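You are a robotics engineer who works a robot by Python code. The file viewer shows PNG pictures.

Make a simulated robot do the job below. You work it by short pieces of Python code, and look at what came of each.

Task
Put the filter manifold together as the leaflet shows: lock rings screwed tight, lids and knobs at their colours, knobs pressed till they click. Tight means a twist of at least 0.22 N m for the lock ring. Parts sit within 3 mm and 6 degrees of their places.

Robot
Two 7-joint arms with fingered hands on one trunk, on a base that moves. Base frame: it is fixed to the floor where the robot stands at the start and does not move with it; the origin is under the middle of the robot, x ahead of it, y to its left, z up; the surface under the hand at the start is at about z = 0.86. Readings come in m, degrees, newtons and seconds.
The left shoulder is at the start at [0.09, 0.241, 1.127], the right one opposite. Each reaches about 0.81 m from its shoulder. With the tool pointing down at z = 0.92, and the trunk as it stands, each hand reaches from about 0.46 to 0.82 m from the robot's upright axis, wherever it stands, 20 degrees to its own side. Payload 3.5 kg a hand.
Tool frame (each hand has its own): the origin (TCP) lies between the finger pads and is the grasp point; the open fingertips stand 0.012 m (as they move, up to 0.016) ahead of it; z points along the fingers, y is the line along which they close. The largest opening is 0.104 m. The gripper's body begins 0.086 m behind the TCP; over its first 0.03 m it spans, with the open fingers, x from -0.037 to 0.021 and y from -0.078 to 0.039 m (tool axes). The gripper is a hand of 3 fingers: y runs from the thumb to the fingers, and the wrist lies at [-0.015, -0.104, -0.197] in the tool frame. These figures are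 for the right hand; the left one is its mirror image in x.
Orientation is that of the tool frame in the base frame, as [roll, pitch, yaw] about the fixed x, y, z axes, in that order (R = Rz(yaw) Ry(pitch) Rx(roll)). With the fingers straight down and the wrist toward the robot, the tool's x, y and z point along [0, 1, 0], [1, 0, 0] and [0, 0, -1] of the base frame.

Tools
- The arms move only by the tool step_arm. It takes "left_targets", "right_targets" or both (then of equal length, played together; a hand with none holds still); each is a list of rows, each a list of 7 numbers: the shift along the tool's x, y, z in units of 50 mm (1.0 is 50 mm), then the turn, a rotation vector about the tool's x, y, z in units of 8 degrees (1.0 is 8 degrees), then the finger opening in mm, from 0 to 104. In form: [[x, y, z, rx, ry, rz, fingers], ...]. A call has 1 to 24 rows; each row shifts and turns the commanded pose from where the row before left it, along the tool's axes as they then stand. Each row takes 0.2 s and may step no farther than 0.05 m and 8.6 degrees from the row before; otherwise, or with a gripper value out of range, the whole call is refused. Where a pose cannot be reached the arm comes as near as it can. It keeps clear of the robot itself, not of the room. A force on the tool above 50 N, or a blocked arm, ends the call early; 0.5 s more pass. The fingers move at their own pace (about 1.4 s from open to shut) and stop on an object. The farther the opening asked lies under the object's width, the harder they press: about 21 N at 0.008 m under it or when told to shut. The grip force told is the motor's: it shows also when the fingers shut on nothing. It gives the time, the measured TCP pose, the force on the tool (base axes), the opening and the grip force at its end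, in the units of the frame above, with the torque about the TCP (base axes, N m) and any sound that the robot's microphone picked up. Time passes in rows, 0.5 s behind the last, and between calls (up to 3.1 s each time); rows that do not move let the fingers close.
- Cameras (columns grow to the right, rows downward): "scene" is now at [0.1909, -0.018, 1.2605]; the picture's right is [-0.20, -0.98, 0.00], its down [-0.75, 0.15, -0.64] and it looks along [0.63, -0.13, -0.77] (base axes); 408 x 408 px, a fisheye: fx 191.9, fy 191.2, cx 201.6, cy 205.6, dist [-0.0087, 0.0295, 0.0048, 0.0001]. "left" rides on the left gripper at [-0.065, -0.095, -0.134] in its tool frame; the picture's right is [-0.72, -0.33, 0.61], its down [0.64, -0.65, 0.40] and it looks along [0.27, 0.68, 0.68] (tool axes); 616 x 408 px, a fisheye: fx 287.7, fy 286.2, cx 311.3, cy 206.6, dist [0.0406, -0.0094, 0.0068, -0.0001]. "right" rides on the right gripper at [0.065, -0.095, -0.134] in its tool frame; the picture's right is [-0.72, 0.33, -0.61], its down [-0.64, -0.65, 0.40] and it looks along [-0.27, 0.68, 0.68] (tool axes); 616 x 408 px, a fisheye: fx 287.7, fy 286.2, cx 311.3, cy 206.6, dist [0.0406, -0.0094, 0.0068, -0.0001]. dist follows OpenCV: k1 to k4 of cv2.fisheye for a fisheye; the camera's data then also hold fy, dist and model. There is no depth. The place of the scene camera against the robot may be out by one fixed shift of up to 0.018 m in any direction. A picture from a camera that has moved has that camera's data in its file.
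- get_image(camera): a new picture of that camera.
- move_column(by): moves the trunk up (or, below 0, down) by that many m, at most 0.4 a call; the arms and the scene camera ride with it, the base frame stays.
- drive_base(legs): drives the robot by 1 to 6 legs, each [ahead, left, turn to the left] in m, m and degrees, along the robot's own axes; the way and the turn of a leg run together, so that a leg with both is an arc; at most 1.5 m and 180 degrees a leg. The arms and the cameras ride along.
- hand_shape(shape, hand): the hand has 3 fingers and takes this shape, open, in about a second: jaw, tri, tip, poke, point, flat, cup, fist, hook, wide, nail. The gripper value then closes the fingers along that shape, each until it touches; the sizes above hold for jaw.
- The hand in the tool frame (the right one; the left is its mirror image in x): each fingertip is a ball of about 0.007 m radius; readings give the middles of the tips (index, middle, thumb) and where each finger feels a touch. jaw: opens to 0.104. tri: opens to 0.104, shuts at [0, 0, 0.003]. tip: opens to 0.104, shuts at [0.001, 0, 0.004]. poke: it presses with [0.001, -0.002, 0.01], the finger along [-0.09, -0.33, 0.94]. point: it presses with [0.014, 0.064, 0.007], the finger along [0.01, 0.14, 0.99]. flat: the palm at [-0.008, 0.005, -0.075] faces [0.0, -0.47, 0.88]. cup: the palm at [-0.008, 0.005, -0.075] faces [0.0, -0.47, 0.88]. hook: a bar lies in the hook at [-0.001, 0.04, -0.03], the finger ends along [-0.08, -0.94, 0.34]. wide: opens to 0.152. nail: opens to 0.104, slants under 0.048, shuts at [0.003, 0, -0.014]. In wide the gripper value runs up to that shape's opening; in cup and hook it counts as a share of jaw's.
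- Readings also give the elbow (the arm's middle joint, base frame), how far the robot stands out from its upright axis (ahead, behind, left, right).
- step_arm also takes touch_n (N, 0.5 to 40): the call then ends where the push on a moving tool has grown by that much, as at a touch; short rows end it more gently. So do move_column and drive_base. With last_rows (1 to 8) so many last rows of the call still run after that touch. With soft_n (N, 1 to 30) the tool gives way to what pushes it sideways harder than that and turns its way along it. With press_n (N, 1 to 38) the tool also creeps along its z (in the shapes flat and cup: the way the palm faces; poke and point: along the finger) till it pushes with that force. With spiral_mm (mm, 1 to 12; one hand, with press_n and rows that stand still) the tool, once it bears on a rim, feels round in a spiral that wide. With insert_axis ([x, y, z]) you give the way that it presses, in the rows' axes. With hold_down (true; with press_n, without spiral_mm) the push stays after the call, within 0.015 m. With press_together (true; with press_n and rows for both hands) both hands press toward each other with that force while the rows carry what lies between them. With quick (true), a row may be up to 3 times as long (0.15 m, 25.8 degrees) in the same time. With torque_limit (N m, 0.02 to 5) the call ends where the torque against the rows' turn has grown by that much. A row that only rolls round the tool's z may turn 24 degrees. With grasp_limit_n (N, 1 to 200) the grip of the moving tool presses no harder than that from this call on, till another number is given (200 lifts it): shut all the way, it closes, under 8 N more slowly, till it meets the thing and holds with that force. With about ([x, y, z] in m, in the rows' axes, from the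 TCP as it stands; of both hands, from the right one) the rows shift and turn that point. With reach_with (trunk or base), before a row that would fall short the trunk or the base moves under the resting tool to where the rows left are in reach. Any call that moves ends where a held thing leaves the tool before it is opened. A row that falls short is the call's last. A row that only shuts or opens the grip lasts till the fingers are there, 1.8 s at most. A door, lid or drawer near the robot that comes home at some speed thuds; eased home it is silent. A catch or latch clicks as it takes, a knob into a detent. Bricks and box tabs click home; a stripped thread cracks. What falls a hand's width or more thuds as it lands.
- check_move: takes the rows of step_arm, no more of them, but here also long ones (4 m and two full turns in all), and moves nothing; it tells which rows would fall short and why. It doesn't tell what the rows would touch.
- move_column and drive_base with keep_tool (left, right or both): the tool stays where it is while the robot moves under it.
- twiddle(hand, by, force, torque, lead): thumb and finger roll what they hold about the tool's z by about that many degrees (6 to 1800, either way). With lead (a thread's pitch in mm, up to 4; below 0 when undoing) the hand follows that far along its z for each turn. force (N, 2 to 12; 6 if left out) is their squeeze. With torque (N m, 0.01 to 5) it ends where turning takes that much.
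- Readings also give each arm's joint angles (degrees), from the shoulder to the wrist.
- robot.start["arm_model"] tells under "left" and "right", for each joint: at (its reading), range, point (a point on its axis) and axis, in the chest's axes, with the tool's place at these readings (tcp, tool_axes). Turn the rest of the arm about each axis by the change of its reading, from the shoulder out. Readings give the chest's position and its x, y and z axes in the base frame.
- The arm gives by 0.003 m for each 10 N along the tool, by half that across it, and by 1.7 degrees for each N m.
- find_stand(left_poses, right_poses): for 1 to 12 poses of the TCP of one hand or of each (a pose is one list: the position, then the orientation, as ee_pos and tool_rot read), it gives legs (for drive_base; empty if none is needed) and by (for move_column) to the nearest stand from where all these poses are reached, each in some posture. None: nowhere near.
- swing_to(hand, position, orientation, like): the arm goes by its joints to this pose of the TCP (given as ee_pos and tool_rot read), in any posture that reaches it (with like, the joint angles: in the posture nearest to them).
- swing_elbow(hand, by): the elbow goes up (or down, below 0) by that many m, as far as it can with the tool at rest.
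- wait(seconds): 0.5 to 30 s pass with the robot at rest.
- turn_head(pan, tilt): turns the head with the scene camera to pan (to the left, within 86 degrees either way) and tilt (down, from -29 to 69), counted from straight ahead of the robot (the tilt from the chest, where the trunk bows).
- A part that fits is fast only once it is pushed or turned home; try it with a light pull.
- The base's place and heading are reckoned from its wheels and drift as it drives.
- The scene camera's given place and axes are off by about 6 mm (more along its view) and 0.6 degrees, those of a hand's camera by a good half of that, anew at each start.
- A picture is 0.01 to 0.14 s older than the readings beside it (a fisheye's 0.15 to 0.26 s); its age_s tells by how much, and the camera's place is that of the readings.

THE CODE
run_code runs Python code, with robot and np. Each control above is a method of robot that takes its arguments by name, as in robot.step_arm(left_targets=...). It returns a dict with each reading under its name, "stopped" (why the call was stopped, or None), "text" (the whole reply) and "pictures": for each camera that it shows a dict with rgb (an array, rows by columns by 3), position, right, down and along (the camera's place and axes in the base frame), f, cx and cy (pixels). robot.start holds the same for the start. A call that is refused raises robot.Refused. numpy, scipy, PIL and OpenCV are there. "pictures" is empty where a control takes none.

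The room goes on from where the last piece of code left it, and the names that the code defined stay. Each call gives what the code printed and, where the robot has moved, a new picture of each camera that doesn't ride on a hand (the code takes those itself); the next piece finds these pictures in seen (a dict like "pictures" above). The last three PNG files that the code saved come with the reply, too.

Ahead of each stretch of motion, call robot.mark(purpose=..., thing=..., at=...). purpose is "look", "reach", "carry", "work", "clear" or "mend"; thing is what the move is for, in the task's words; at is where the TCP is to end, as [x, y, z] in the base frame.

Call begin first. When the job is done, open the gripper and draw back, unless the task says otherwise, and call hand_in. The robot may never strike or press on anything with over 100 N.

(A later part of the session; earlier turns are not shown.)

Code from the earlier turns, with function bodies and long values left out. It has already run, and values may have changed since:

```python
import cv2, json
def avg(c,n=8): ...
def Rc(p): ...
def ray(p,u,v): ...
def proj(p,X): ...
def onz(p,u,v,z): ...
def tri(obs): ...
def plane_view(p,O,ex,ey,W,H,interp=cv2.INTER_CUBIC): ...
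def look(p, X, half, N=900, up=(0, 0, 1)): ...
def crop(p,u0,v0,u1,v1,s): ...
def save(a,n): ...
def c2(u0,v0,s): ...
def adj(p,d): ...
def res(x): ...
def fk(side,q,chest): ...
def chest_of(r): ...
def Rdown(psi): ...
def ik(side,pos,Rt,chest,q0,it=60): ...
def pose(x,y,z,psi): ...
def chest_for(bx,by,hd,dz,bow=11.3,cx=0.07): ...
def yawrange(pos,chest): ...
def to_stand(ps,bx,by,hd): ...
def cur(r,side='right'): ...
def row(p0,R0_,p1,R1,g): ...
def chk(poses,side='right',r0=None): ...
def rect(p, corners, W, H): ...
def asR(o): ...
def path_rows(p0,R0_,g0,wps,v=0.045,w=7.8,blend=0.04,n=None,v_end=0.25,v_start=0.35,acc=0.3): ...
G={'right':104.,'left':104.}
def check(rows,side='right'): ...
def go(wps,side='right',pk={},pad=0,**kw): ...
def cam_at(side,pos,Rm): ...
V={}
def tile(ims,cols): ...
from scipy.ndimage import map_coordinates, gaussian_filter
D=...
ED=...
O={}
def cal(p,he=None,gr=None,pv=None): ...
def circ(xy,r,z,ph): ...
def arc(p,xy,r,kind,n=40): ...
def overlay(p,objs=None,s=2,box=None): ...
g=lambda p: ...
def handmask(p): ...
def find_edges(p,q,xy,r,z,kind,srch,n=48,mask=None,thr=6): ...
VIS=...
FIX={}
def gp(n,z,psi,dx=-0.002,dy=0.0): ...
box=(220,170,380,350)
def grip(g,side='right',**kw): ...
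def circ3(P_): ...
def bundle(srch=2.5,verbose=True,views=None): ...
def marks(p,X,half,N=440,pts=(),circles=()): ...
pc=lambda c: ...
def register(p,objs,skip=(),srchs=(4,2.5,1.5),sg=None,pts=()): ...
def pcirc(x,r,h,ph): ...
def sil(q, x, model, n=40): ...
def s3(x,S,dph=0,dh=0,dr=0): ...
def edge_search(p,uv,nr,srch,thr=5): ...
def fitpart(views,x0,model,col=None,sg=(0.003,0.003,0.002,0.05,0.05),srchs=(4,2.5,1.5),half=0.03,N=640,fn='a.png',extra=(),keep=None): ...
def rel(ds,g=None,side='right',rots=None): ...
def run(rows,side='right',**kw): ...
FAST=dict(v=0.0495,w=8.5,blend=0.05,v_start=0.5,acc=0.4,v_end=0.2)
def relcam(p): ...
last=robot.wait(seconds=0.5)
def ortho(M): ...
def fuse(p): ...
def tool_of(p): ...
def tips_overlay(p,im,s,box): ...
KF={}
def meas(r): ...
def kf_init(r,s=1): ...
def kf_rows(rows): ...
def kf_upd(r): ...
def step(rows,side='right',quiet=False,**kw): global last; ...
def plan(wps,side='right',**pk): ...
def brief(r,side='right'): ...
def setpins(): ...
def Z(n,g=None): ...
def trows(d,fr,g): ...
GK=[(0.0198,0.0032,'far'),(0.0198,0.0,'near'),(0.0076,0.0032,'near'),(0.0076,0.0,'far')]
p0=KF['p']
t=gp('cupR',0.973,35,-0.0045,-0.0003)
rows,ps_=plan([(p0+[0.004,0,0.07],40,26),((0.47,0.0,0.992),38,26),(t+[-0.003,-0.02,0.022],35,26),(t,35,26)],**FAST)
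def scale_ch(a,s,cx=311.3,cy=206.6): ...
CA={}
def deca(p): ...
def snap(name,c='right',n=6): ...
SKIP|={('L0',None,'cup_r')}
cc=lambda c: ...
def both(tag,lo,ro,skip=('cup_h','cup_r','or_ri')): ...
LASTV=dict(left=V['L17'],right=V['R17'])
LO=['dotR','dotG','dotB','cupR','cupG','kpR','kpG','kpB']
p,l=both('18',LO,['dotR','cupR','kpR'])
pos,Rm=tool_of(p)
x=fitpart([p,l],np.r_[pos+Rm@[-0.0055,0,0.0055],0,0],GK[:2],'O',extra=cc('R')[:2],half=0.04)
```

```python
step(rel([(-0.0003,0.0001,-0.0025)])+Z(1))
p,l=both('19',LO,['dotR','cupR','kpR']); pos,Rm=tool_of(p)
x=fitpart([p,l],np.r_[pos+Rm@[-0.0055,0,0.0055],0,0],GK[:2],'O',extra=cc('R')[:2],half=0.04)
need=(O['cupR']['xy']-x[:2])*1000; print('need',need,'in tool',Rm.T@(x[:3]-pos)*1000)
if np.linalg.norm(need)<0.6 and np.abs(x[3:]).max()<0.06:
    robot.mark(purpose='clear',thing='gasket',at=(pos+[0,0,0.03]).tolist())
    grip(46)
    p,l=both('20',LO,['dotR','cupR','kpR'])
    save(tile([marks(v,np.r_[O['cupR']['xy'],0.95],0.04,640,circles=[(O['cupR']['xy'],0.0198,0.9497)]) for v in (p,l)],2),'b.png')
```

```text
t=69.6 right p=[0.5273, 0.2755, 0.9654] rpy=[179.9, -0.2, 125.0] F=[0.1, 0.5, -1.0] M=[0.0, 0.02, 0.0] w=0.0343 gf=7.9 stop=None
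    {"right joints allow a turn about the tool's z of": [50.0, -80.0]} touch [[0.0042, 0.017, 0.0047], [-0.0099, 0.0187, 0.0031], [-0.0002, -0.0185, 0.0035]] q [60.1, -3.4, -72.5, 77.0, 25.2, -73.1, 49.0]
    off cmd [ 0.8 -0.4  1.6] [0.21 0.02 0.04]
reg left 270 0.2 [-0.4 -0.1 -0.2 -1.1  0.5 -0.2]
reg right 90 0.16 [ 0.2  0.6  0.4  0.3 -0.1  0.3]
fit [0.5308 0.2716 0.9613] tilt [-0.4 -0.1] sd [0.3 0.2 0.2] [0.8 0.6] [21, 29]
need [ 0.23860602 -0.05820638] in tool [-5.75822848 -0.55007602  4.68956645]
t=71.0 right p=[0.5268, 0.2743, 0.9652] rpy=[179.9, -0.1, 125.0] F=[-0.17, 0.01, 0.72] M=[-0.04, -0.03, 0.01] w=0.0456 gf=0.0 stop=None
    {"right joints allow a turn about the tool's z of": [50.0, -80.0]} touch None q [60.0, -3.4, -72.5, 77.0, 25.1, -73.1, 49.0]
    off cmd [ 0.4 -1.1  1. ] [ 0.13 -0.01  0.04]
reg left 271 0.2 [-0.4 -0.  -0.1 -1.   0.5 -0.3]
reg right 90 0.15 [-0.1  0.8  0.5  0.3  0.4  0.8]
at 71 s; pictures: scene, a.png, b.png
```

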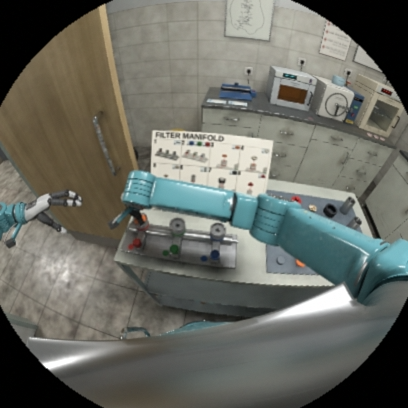

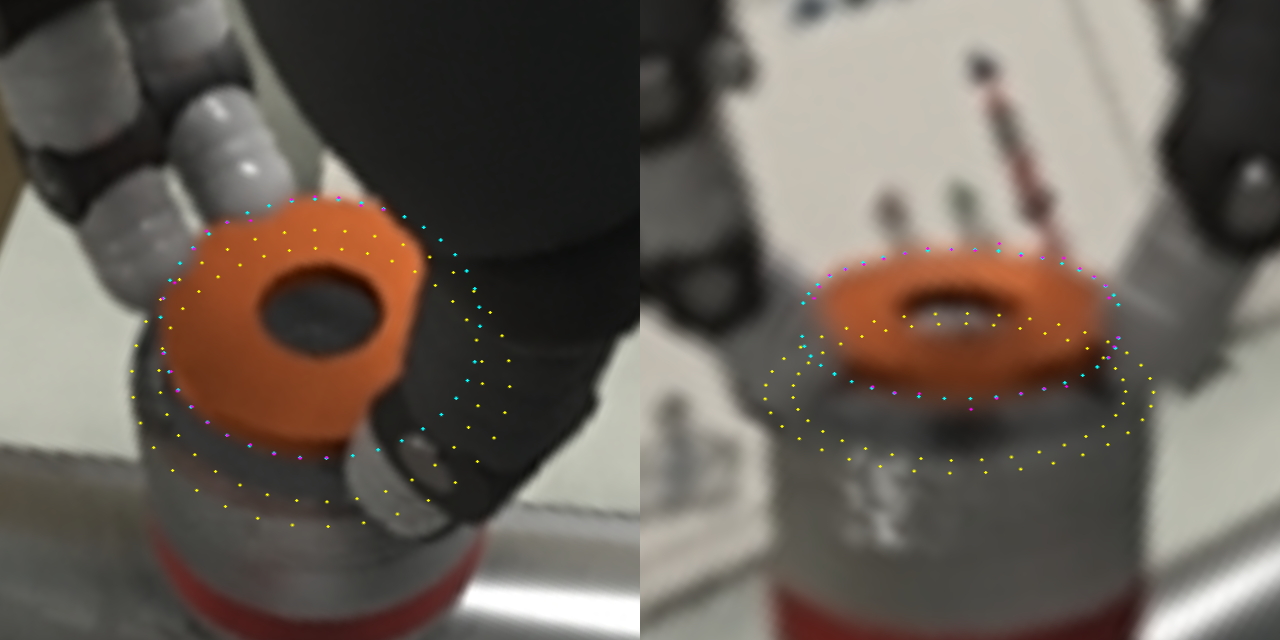

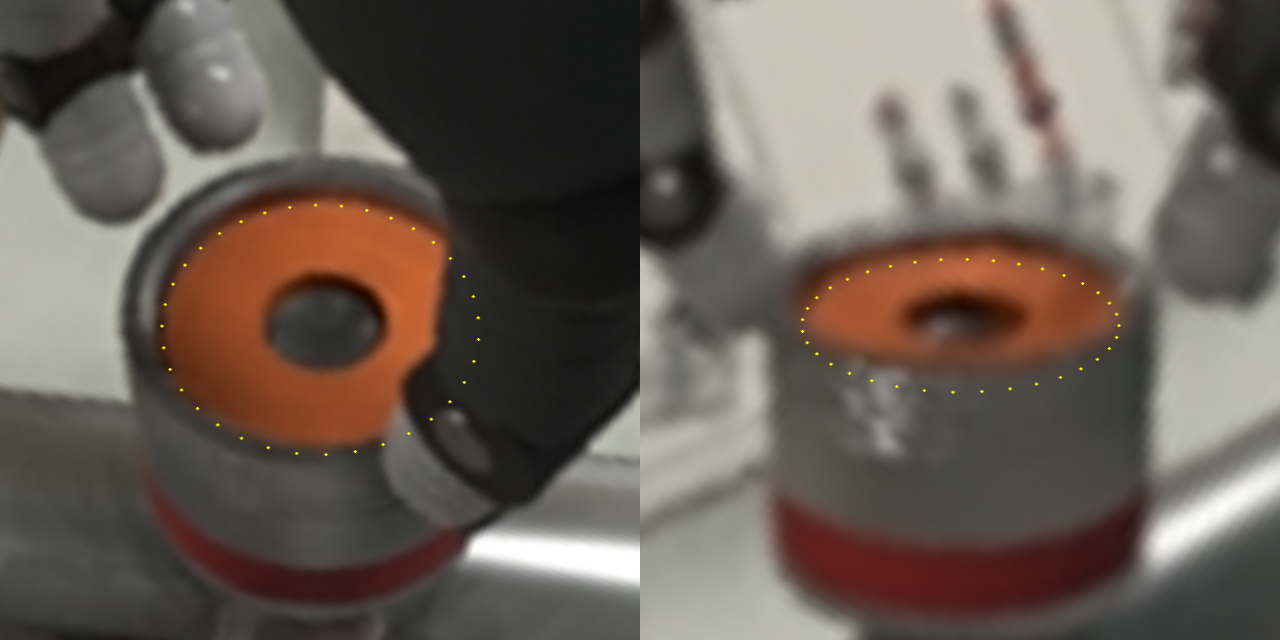

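```python
def approach(name,thing,z,psi,g,lift=0.035,via=None,zc=None,dx=-0.004,at_dz=0.025,g0=None):
    p0=KF['p']; t=gp(name,z,psi,dx); g0=G['right'] if g0 is None else g0
    wps=[(p0+[0,0,lift],KF['R'],g0)]+(via or [])+[(t+[0,0.012,(zc or z+0.05)-z],psi,g),(t,psi,g)]
    rows,ps_=plan(wps,**FAST); print(len(rows),'rows')
    robot.mark(purpose='reach',thing=thing,at=(t-[0,0,at_dz]).tolist())
    run(rows+Z(min(2,24-len(rows)),g)); return t
approach('wh1','white insert',0.925,35,66,via=[((0.49,-0.03,0.995),35,66)],zc=0.985)
p=snap('R21'); register(p,['wh1','wh2','or2','wh3','or3','kpB','cupB'],skip=['cup_h','cup_r'],srchs=(5,3,1.5))
pos,Rm=tool_of(p); print('tool',pos,'top in tool',Rm.T@(np.r_[O['wh1']['xy'],D['wh_z']]-pos)*1000)
save(overlay(p),'a.png')
wc=lambda n:[(O[n]['xy'],0.0245,0.899),(O[n]['xy'],0.0245,0.896),(O[n]['xy'],0.0188,0.899)]
save(tile([marks(v,np.r_[O[n]['xy'],0.888],0.035,660,circles=wc(n)) for v,n in [(p,'wh1'),(V['R15'],'wh1'),(V['L3'],'wh1'),(V['R15'],'wh2')]],2),'b.png')
```

```text
13 rows
t=74.0 right p=[0.4952, -0.2024, 0.9264] rpy=[179.9, -0.2, 125.0] F=[0.46, 0.27, -0.14] M=[-0.03, 0.02, 0.01] w=0.0646 gf=0.1 stop=None
    {"right joints allow a turn about the tool's z of": [140.0, 0.0]} touch None q [38.2, 84.4, -68.4, 119.5, 49.7, -28.6, 27.2]
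    off cmd [ 1.3 -2.6  1.4] [0.18 0.02 0.04]
reg right 123 0.24 [ 0.1 -0.1  0.5 -1.9 -0.8  2. ]
tool [ 0.49461752 -0.20160225  0.92690833] top in tool [-2.24952285 -0.50802459 27.86377774]
at 74 s; pictures: scene, a.png, b.png
```

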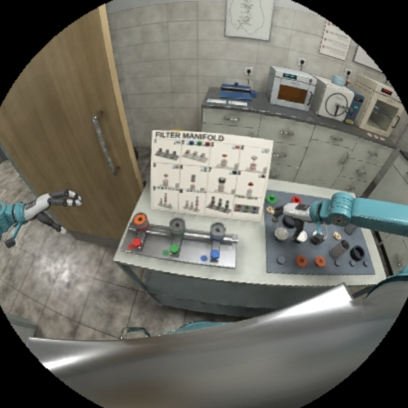

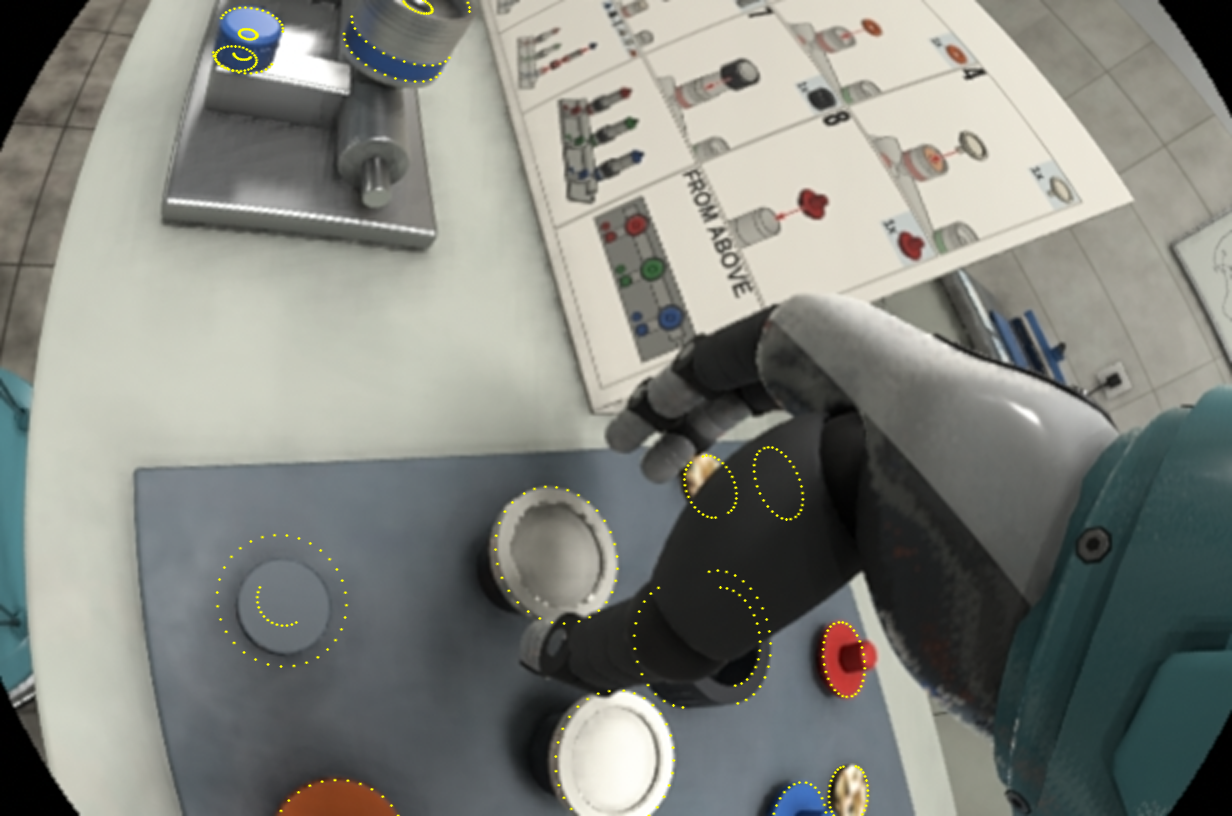

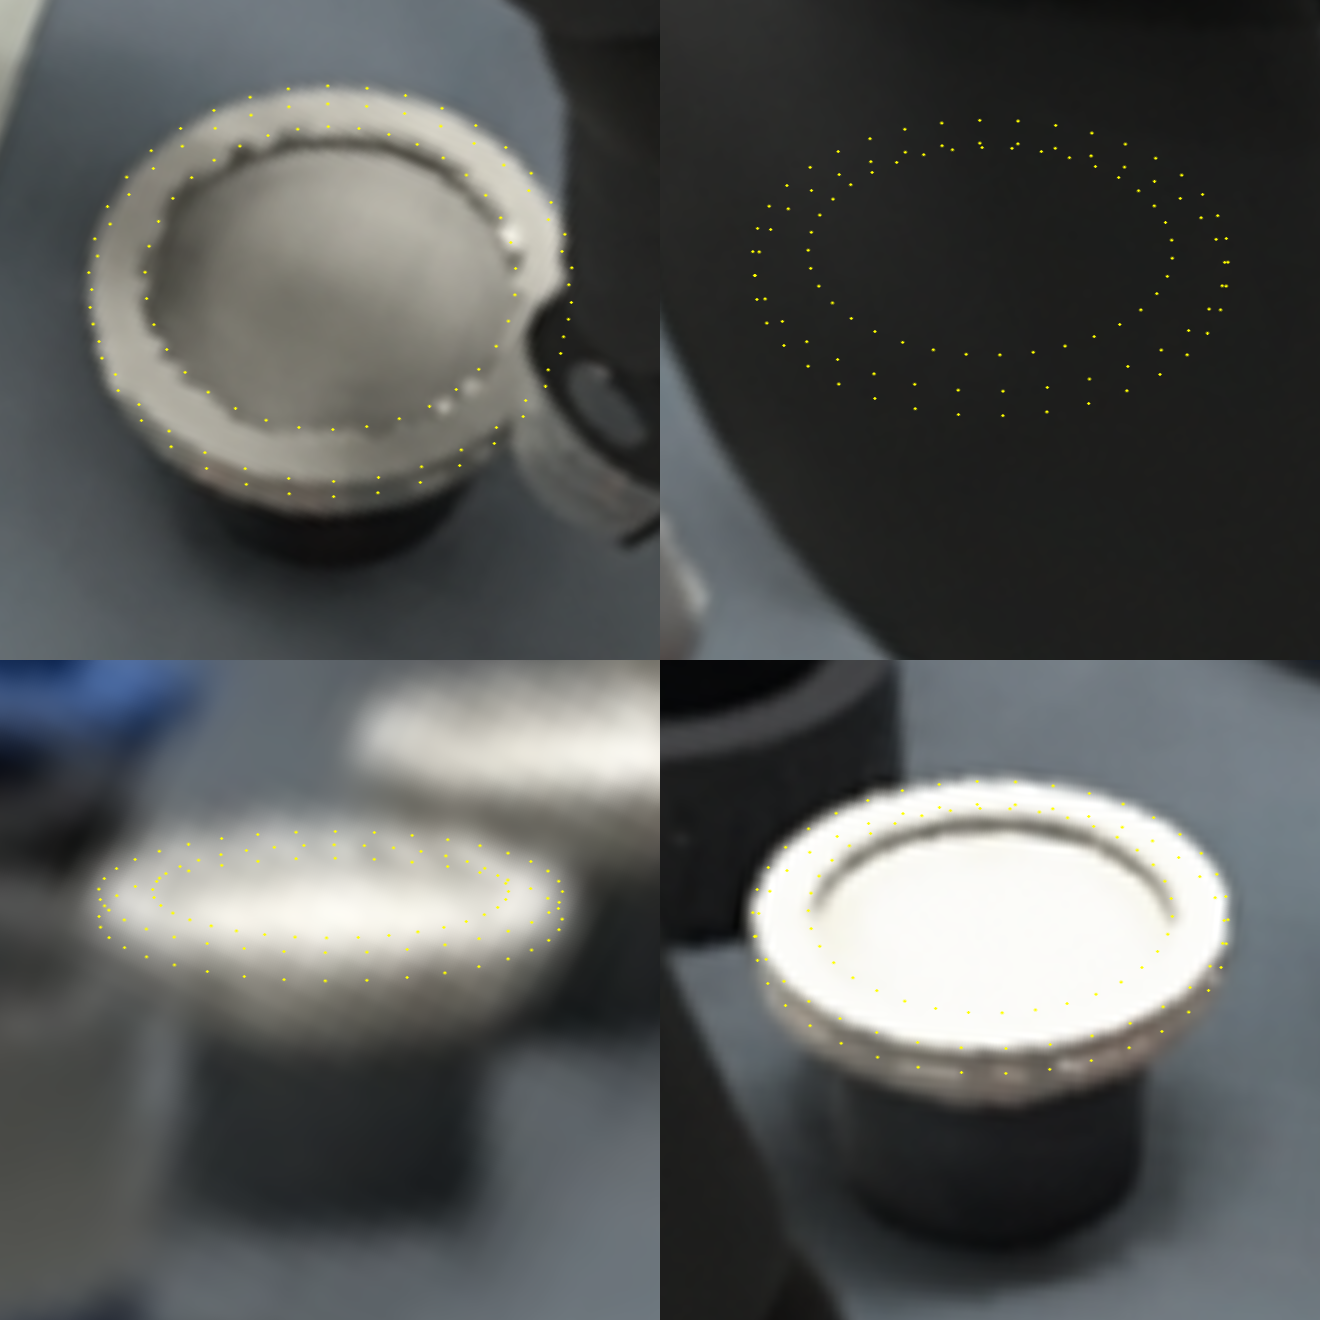

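```python
D['wh_b']=0.893
step(trows((1.3,-0.5,27.0),[0.5,0.35,0.15],62)+Z(1,34),grasp_limit_n=12)
c,rad=circ3(last['right_fingertips']); print(last['right_fingertips'],c,rad); assert 0.027<rad<0.033 and len(last['right_touch'])==3
p0=KF['p']; t=gp('cupR',0.997,35,-0.005,0)
rows,ps_=plan([(p0+[0,0,0.11],35,34),((0.495,-0.03,1.015),35,34),(t+[-0.003,-0.02,0.018],35,34),(t,35,34)],**{**FAST,'v_start':0.25}); print(len(rows)); print(np.array([q[0] for q in ps_]).round(3)[:6])
robot.mark(purpose='carry',thing='white insert',at=(t-[0,0,0.035]).tolist())
run(rows+Z(2)); print(t)
p,l=both('22',LO,['dotR','cupR','kpR']); pos,Rm=tool_of(p)
top=pos+Rm@[-0.005,0,0.0008]
save(tile([marks(v,top-[0,0,0.02],0.05,660,circles=[(top[:2],0.0245,top[2]),(top[:2],0.0245,top[2]-0.006),(O['cupR']['xy'],0.0076,0.9505)]) for v in (p,l)],2),'b.png')
```

```text
t=76.2 right p=[0.4921, -0.2004, 0.8971] rpy=[179.9, -0.2, 125.0] F=[-0.4, 0.3, -0.5] M=[0.02, 0.03, 0.04] w=0.0426 gf=12.2 stop=None
    {"right joints allow a turn about the tool's z of": [140.0, 0.0]} touch [[0.0038, 0.0228, 0.0027], [-0.0112, 0.0241, 0.0035], [-0.0003, -0.0233, 0.0015]] q [35.4, 81.2, -69.3, 116.2, 44.0, -26.4, 30.3]
    off cmd [-0.3 -0.5 -0.8] [0.22 0.04 0.  ]
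[[0.0062, 0.0271, 0.0027], [-0.0109, 0.0291, 0.0045], [0.0002, -0.0283, 0.0025]] [-0.00559531  0.00035256] 0.029232771501234562
14
[[ 0.492 -0.2    0.91 ]
 [ 0.492 -0.2    0.942]
 [ 0.493 -0.193  0.99 ]
 [ 0.493 -0.15   1.01 ]
 [ 0.494 -0.101  1.012]
 [ 0.495 -0.052  1.014]]
t=79.7 right p=[0.5287, 0.2755, 0.997] rpy=[-180.0, -0.1, 125.1] F=[-0.01, 0.23, -0.26] M=[0.01, -0.05, 0.0] w=0.0405 gf=11.7 stop=None
    {"right joints allow a turn about the tool's z of": [50.0, -80.0]} touch [[0.0039, 0.0229, 0.0042], [-0.0096, 0.0235, 0.0033], [-0.0011, -0.0231, 0.0019]] q [67.0, -2.3, -76.0, 79.2, 31.8, -74.9, 52.6]
    off cmd [ 0.5 -0.5  0.3] [0.05 0.07 0.06]
[0.52821844 0.27563885 0.997     ]
reg left 270 0.19 [-0.4 -0.2 -0.1 -0.8  0.3 -0.8]
reg right 97 0.18 [-0.1  1.1  0.5  1.2  0.5  0.9]
at 80 s; pictures: scene, b.png
```

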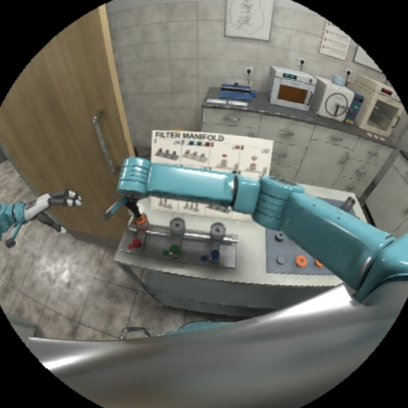

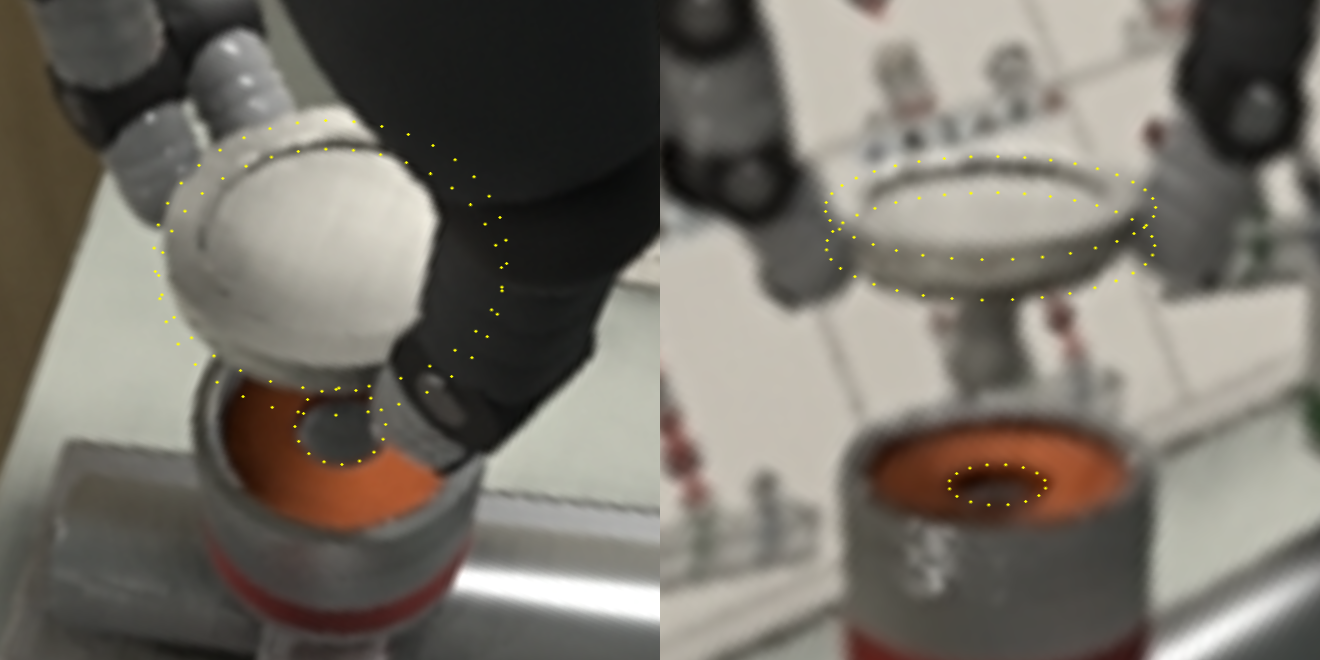

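```python
def thumbmask(p):
    if 'tm' in p: return p['tm']
    q=cal(p); pos,Rm=tool_of(p); m=np.zeros((408,616),np.uint8)
    tip=proj(q,pos+Rm@p['rd']['right_fingertips'][2])
    cv2.fillPoly(m,[np.array([(616,185),(500,175),(400,140),(380,160),(385,205),(355,225),(335,250),(324,275),(322,290),(330,335),(360,335),(425,288),(450,340),(495,408),(616,408)])],1)
    cv2.line(m,tuple(int(v) for v in tip+[8,4]),(330,306),1,48); cv2.circle(m,tuple(int(v) for v in tip+[-1,1]),17,1,-1)
    p['tm']=m; return m
def keepR(p,S,uv):
    if p['cam']!='right': return np.ones(len(uv),bool)
    return thumbmask(p)[np.clip(uv[:,1].astype(int),0,407),np.clip(uv[:,0].astype(int),0,615)]==0
WH=[(0.0245,0,'far'),(0.0245,-0.006,'near'),(0.0185,-0.002,'far'),('side',0.0052,-0.027,-0.019)]
def keepW(p,S,uv):
    k=keepR(p,S,uv)
    return k&(S[:,3]==0) if p['cam']=='right' else k&(S[:,0]!=0.0185)
x=fitpart([p,l],np.r_[top+[0,0,0.0015],0,0],WH,None,extra=[(O['cupR']['xy'],0.0076,0.9505)],half=0.04,keep=keepW,srchs=(3,2,1.5))
tip=s3(x,np.array([[0,-0.028,0,0]]))[0]
print('need top',(O['cupR']['xy']-x[:2])*1000,'need tip',(O['cupR']['xy']-tip[:2])*1000,'in tool',Rm.T@(x[:3]-pos)*1000)
```

```text
fit [0.5347 0.272  0.9958] tilt [0.1 1.9] sd [0.3 0.2 0.2] [0.6 0.5] [31, 41]
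need top [-3.57767033 -0.45060059] need tip [-2.63217757 -0.51234619] in tool [-7.91358106  2.05970806  1.68271593]
at 80 s; pictures: a.png
```

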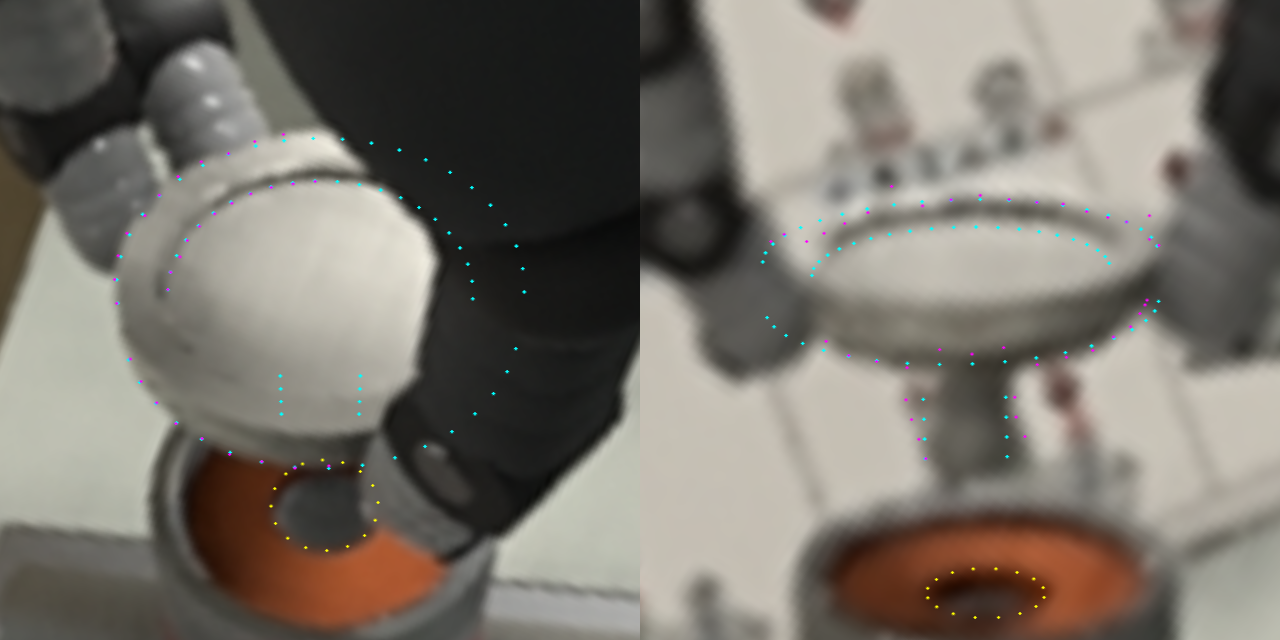

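```python
print(circ3(last['right_fingertips']))
step(rel([(-0.0024,-0.0005,-0.010),(0,0,-0.008),(0,0,-0.006),(0,0,-0.005),(0,0,-0.004)]+[(0,0,-0.002)]*5),touch_n=3)
p,l=both('23',LO,['dotR','cupR','kpR']); pos,Rm=tool_of(p)
top=pos+Rm@[-0.0065,0.001,0.0]; print(top)
save(tile([marks(v,np.r_[O['cupR']['xy'],0.955],0.04,660,circles=[(O['cupR']['xy'],0.0245,0.961),(O['cupR']['xy'],0.0245,0.955)]) for v in (p,l)],2),'b.png')
```

```text
(array([-7.75031869e-03, -6.41731266e-05]), np.float64(0.02933376018359729))
t=82.4 right p=[0.5264, 0.274, 0.9617] rpy=[179.9, -0.1, 125.1] F=[0.0, 1.2, 1.6] M=[0.04, -0.02, 0.01] w=0.0399 gf=12.0 stop=stopped in row 9 (right hand): the force on the tool changed by as much as was asked; the commanded pose now lies on the row's line, as far along as the tool got
    {"right joints allow a turn about the tool's z of": [50.0, -80.0]} touch [[0.0046, 0.0227, 0.0038], [-0.0098, 0.0243, 0.004], [-0.001, -0.0219, 0.0018]] q [69.1, -1.5, -85.3, 76.7, 34.1, -67.6, 58.5]
reg left 274 0.19 [-0.3  0.4  0.1 -0.9 -0.3 -0.8]
reg right 92 0.17 [ 0.5  1.1 -0.   0.4 -0.3  0.8]
[0.53148502 0.2712874  0.9614094 ]
at 82 s; pictures: scene, b.png
```

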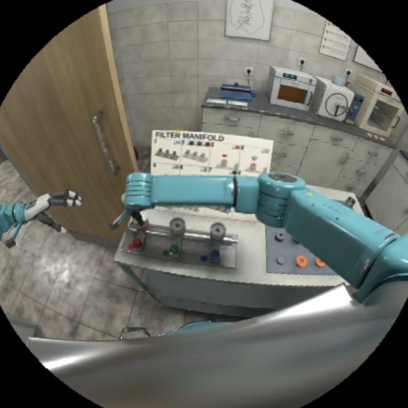

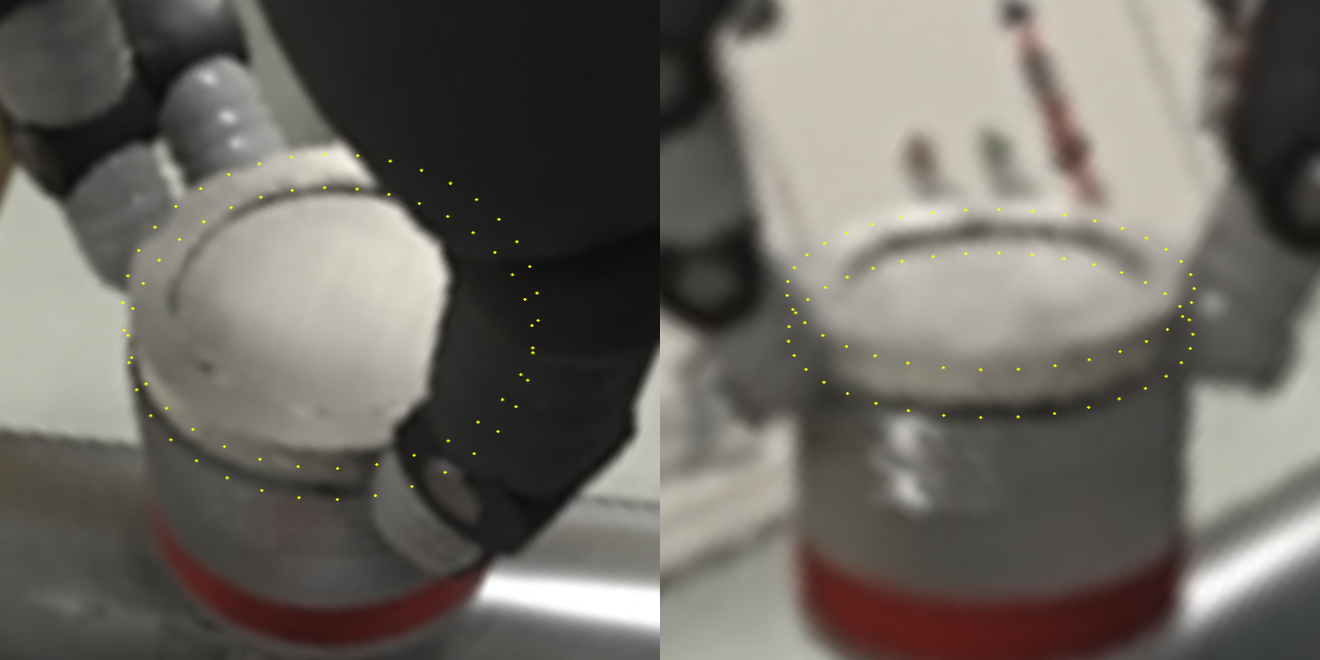

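```python
robot.mark(purpose='work',thing='white insert',at=[0.5264,0.274,0.960])
step(Z(4),press_n=7)
robot.mark(purpose='clear',thing='white insert',at=[0.5264,0.274,1.0])
grip(58)
p,l=both('24',LO,['dotR','cupR','kpR']); pos,Rm=tool_of(p)
save(tile([marks(v,np.r_[O['cupR']['xy'],0.955],0.04,660,circles=[(O['cupR']['xy'],0.0245,0.961),(O['cupR']['xy'],0.0245,0.955)]) for v in (p,l)],2),'b.png')
bc=lambda n:[(O[n]['xy'],0.0168,0.8705),(O[n]['xy'],0.0168,0.8665)]
save(tile([marks(V[v],np.r_[O[n]['xy'],0.868],0.028,660,circles=bc(n)) for v,n in [('R8','br3'),('R4','br2'),('R4','br3'),('R12','br2')]],2),'c.png')
```

```text
t=83.4 right p=[0.5255, 0.2758, 0.96] rpy=[179.9, -0.2, 125.1] F=[1.32, 1.5, 3.67] M=[0.07, -0.07, -0.04] w=0.0399 gf=11.6 stop=None
    {"right joints allow a turn about the tool's z of": [50.0, -80.0]} touch [[0.0042, 0.0235, 0.0041], [-0.0106, 0.0256, 0.003], [-0.0009, -0.0222, 0.0016]] q [68.9, -1.5, -85.4, 76.7, 33.6, -67.4, 58.8]
t=85.5 right p=[0.5256, 0.2759, 0.9605] rpy=[179.9, -0.2, 125.1] F=[0.3, -0.01, 0.21] M=[-0.05, 0.01, -0.02] w=0.0564 gf=0.1 stop=None
    {"right joints allow a turn about the tool's z of": [50.0, -80.0]} touch None q [68.9, -1.6, -85.3, 76.7, 33.6, -67.5, 58.7]
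    off cmd [0.1 0.6 1.6] [-0.    0.    0.04]
reg left 269 0.2 [-0.3  0.5  0.2 -0.9 -0.4 -1.1]
reg right 92 0.18 [ 0.3  0.1 -0.4 -0.6 -0.1  0.2]
at 85 s; pictures: scene, b.png, c.png
```

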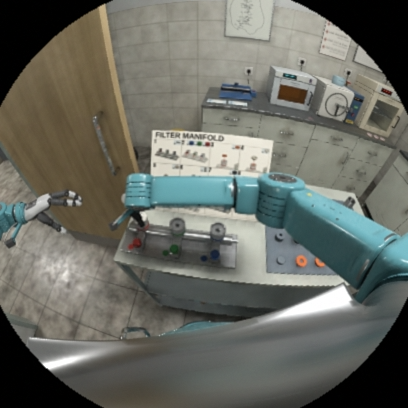

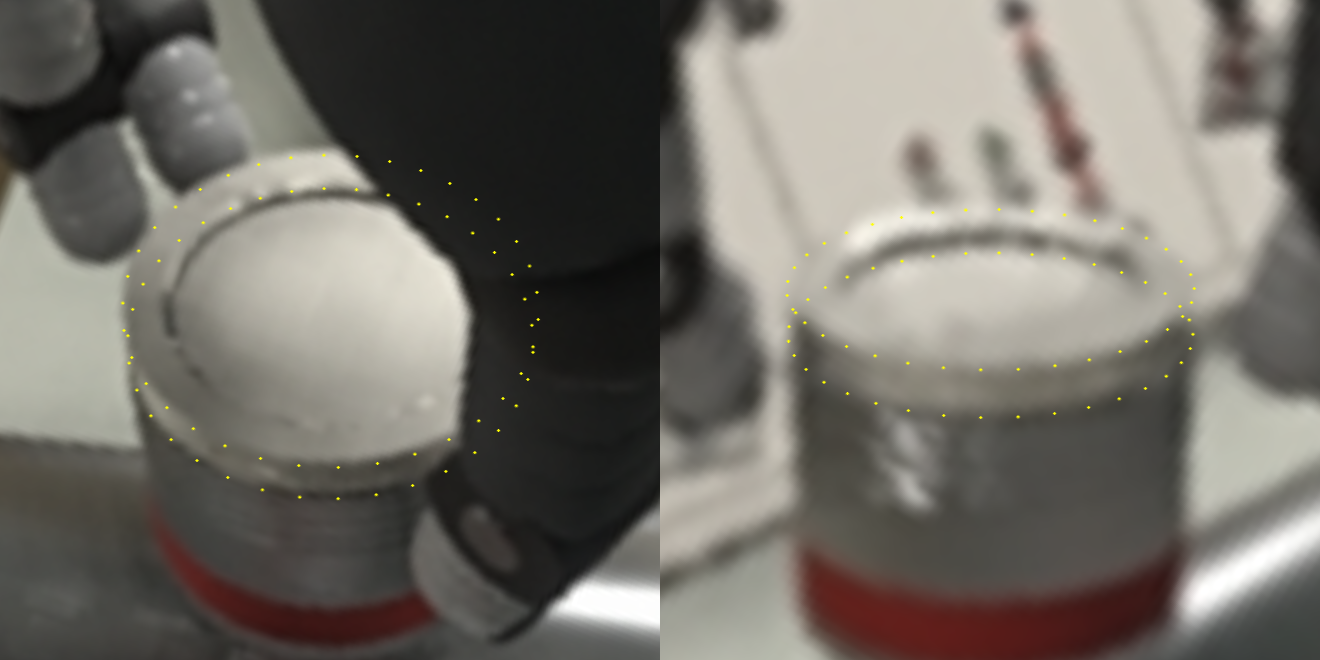

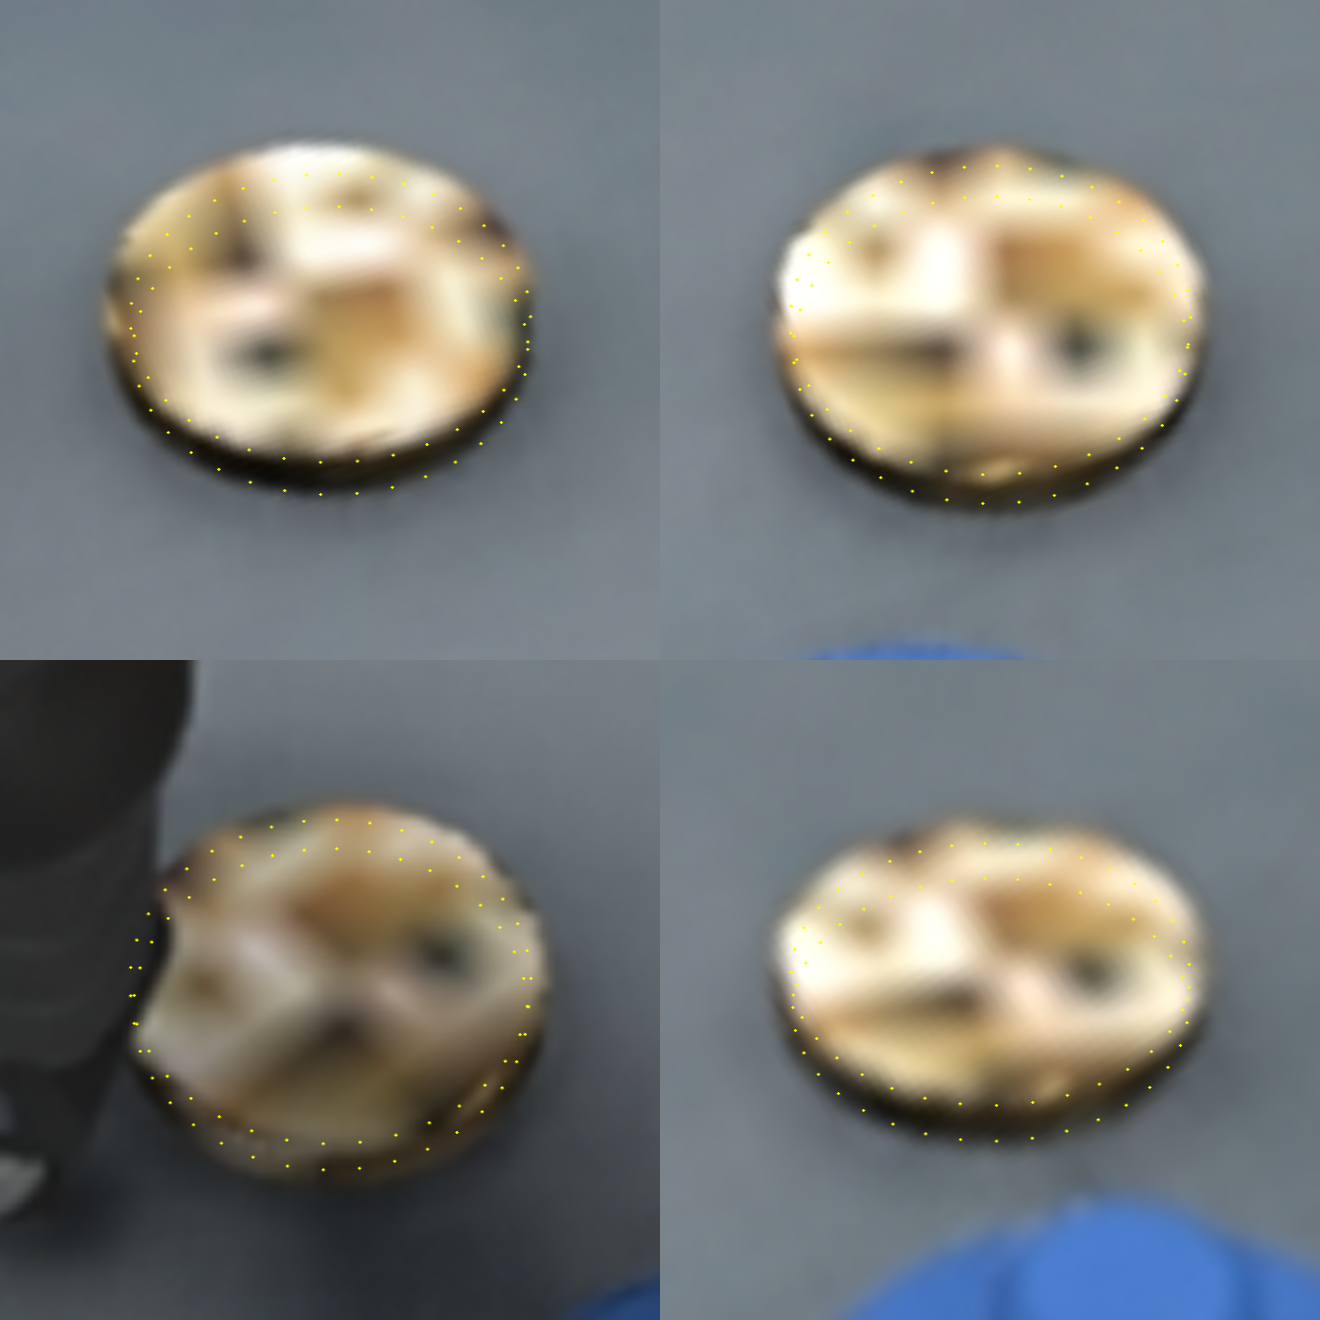

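```python
D['br_r']=0.0178; D['br_z']=0.8708; FIX['br_r']=(0.0178,0.0001); FIX['br_z']=(0.8708,0.0002)
approach('br2','brass disc',0.93,15,70,via=[((0.50,-0.03,1.0),28,70),((0.55,-0.25,0.99),20,70)],zc=0.965,dx=0.002,at_dz=0.07,lift=0.04)
last=robot.hand_shape(shape='nail',hand='right'); G['right']=104; brief(last); print(last['right_fingertips'])
p=snap('R25'); register(p,['br2','lidR','lidB','ring1','wh3','lidG'],srchs=(5,3,1.5))
save(overlay(p),'a.png')
l=snap('L25','left'); l['pv']=LASTV['left']['pv']; save(look(cal(l),last['right_ee_pos'],0.15,900),'b.png')
```

```text
18 rows
t=89.6 right p=[0.6253, -0.4124, 0.9306] rpy=[-179.8, 0.2, 104.8] F=[-0.09, -0.14, -0.58] M=[-0.03, 0.0, -0.02] w=0.0686 gf=0.1 stop=None
    {"right joints allow a turn about the tool's z of": [0.0, -40.0]} touch None q [59.1, 76.9, -80.5, 68.8, 108.7, -29.7, -26.3]
    off cmd [-2.3 -3.7  0.4] [-0.23  0.16 -0.18]
t=90.5 right p=[0.6252, -0.4125, 0.9309] rpy=[-179.8, 0.2, 104.8] F=[-0.3, 0.0, -0.4] M=[-0.04, 0.01, 0.0] w=0.0953 gf=0.1 stop=None
    {} touch None q [59.2, 77.0, -80.5, 68.9, 108.5, -29.6, -26.1]
[[0.0006, 0.0553, 0.0036], [-0.009, -0.0041, -0.0417], [0.0004, -0.0588, 0.0014]]
reg right 204 0.19 [ 0.7  0.4 -0.3  0.6 -1.5 -0.1]
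at 91 s; pictures: scene, a.png, b.png
```

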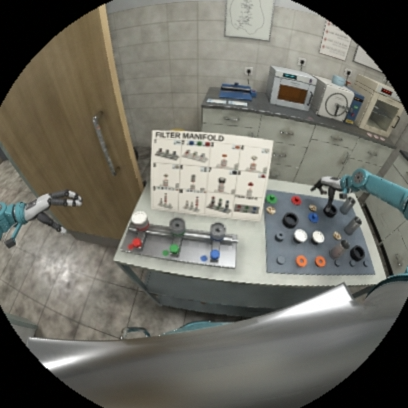

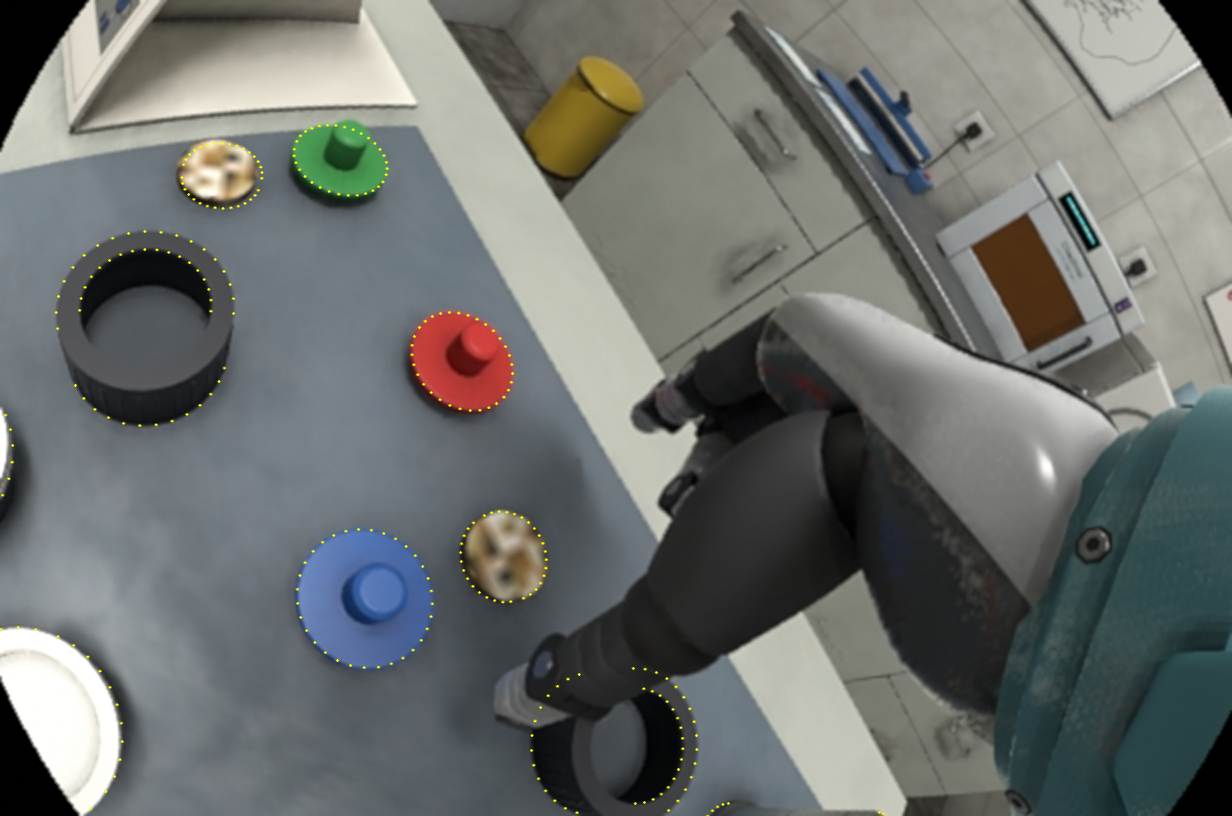

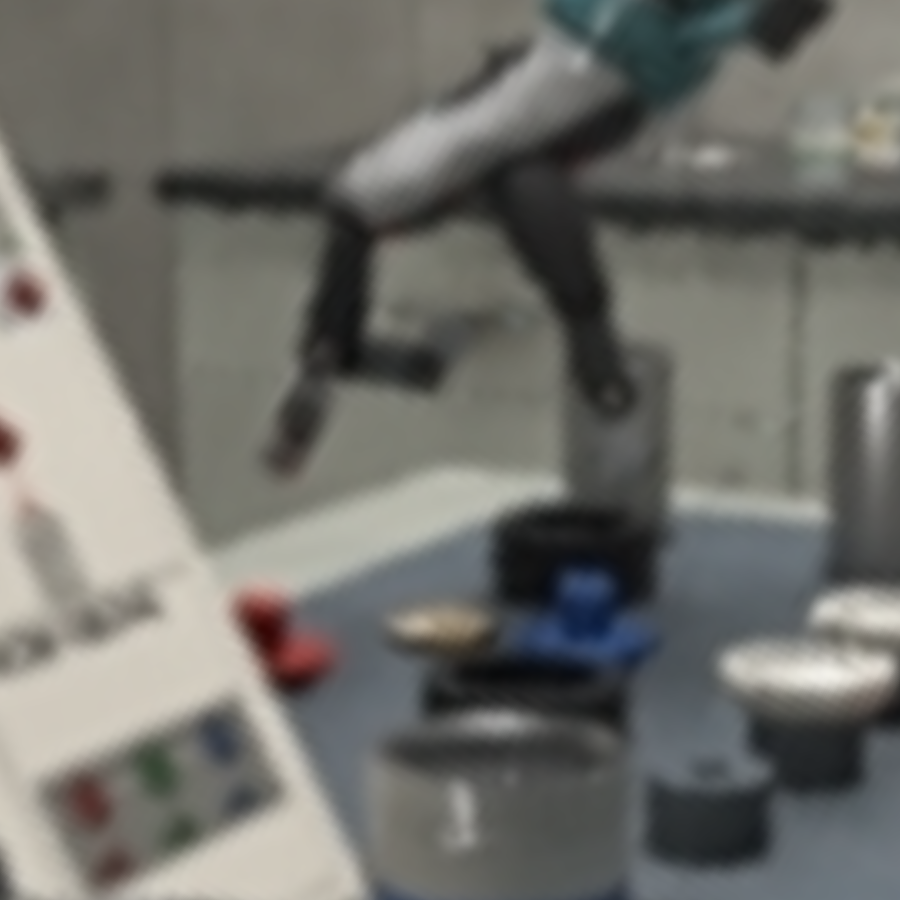

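```python
VIS['R25']=['br2','br1','lidR','lidB','ring1','lidG']
pos,Rm=tool_of(p); d=Rm.T@(np.r_[O['br2']['xy'],D['mat']]-pos)*1000; print(d)
step(trows((d[0]-2,d[1],d[2]-26),[0.3,0.3,0.25,0.15],46)+Z(1,46))
print(last['right_fingertips'])
p=snap('R26'); register(p,['br2','lidR','lidB','ring1','lidG'],srchs=(5,3,1.5))
pos,Rm=tool_of(p); d=Rm.T@(np.r_[O['br2']['xy'],D['mat']]-pos)*1000; print(d)
save(tips_overlay(p,overlay(p,['br2'],6,box),6,box),'a.png')
l=snap('L26','left'); l['pv']=LASTV['left']['pv']; save(look(cal(l),last['right_ee_pos'],0.1,900),'b.png')
```

```text
[ 4.55128078  2.05032771 63.88207605]
t=92.1 right p=[0.6264, -0.4066, 0.8922] rpy=[-179.8, 0.2, 104.8] F=[-0.4, -0.1, 0.0] M=[-0.02, 0.01, 0.0] w=0.0468 gf=0.1 stop=None
    {"right joints allow a turn about the tool's z of": [0.0, -30.0]} touch None q [54.4, 72.3, -79.5, 63.6, 112.4, -26.2, -31.0]
    off cmd [ 0.3  1.6 -0.4] [-0.15  0.05 -0.01]
[[0.0007, 0.0303, -0.0126], [-0.0089, -0.0044, -0.0483], [0.0015, -0.03, -0.0144]]
reg right 182 0.21 [ 0.6  0.1  0.6  0.9 -3.1 -0.4]
[-0.50279204 -1.7479393  26.07214796]
at 92 s; pictures: scene, a.png, b.png
```

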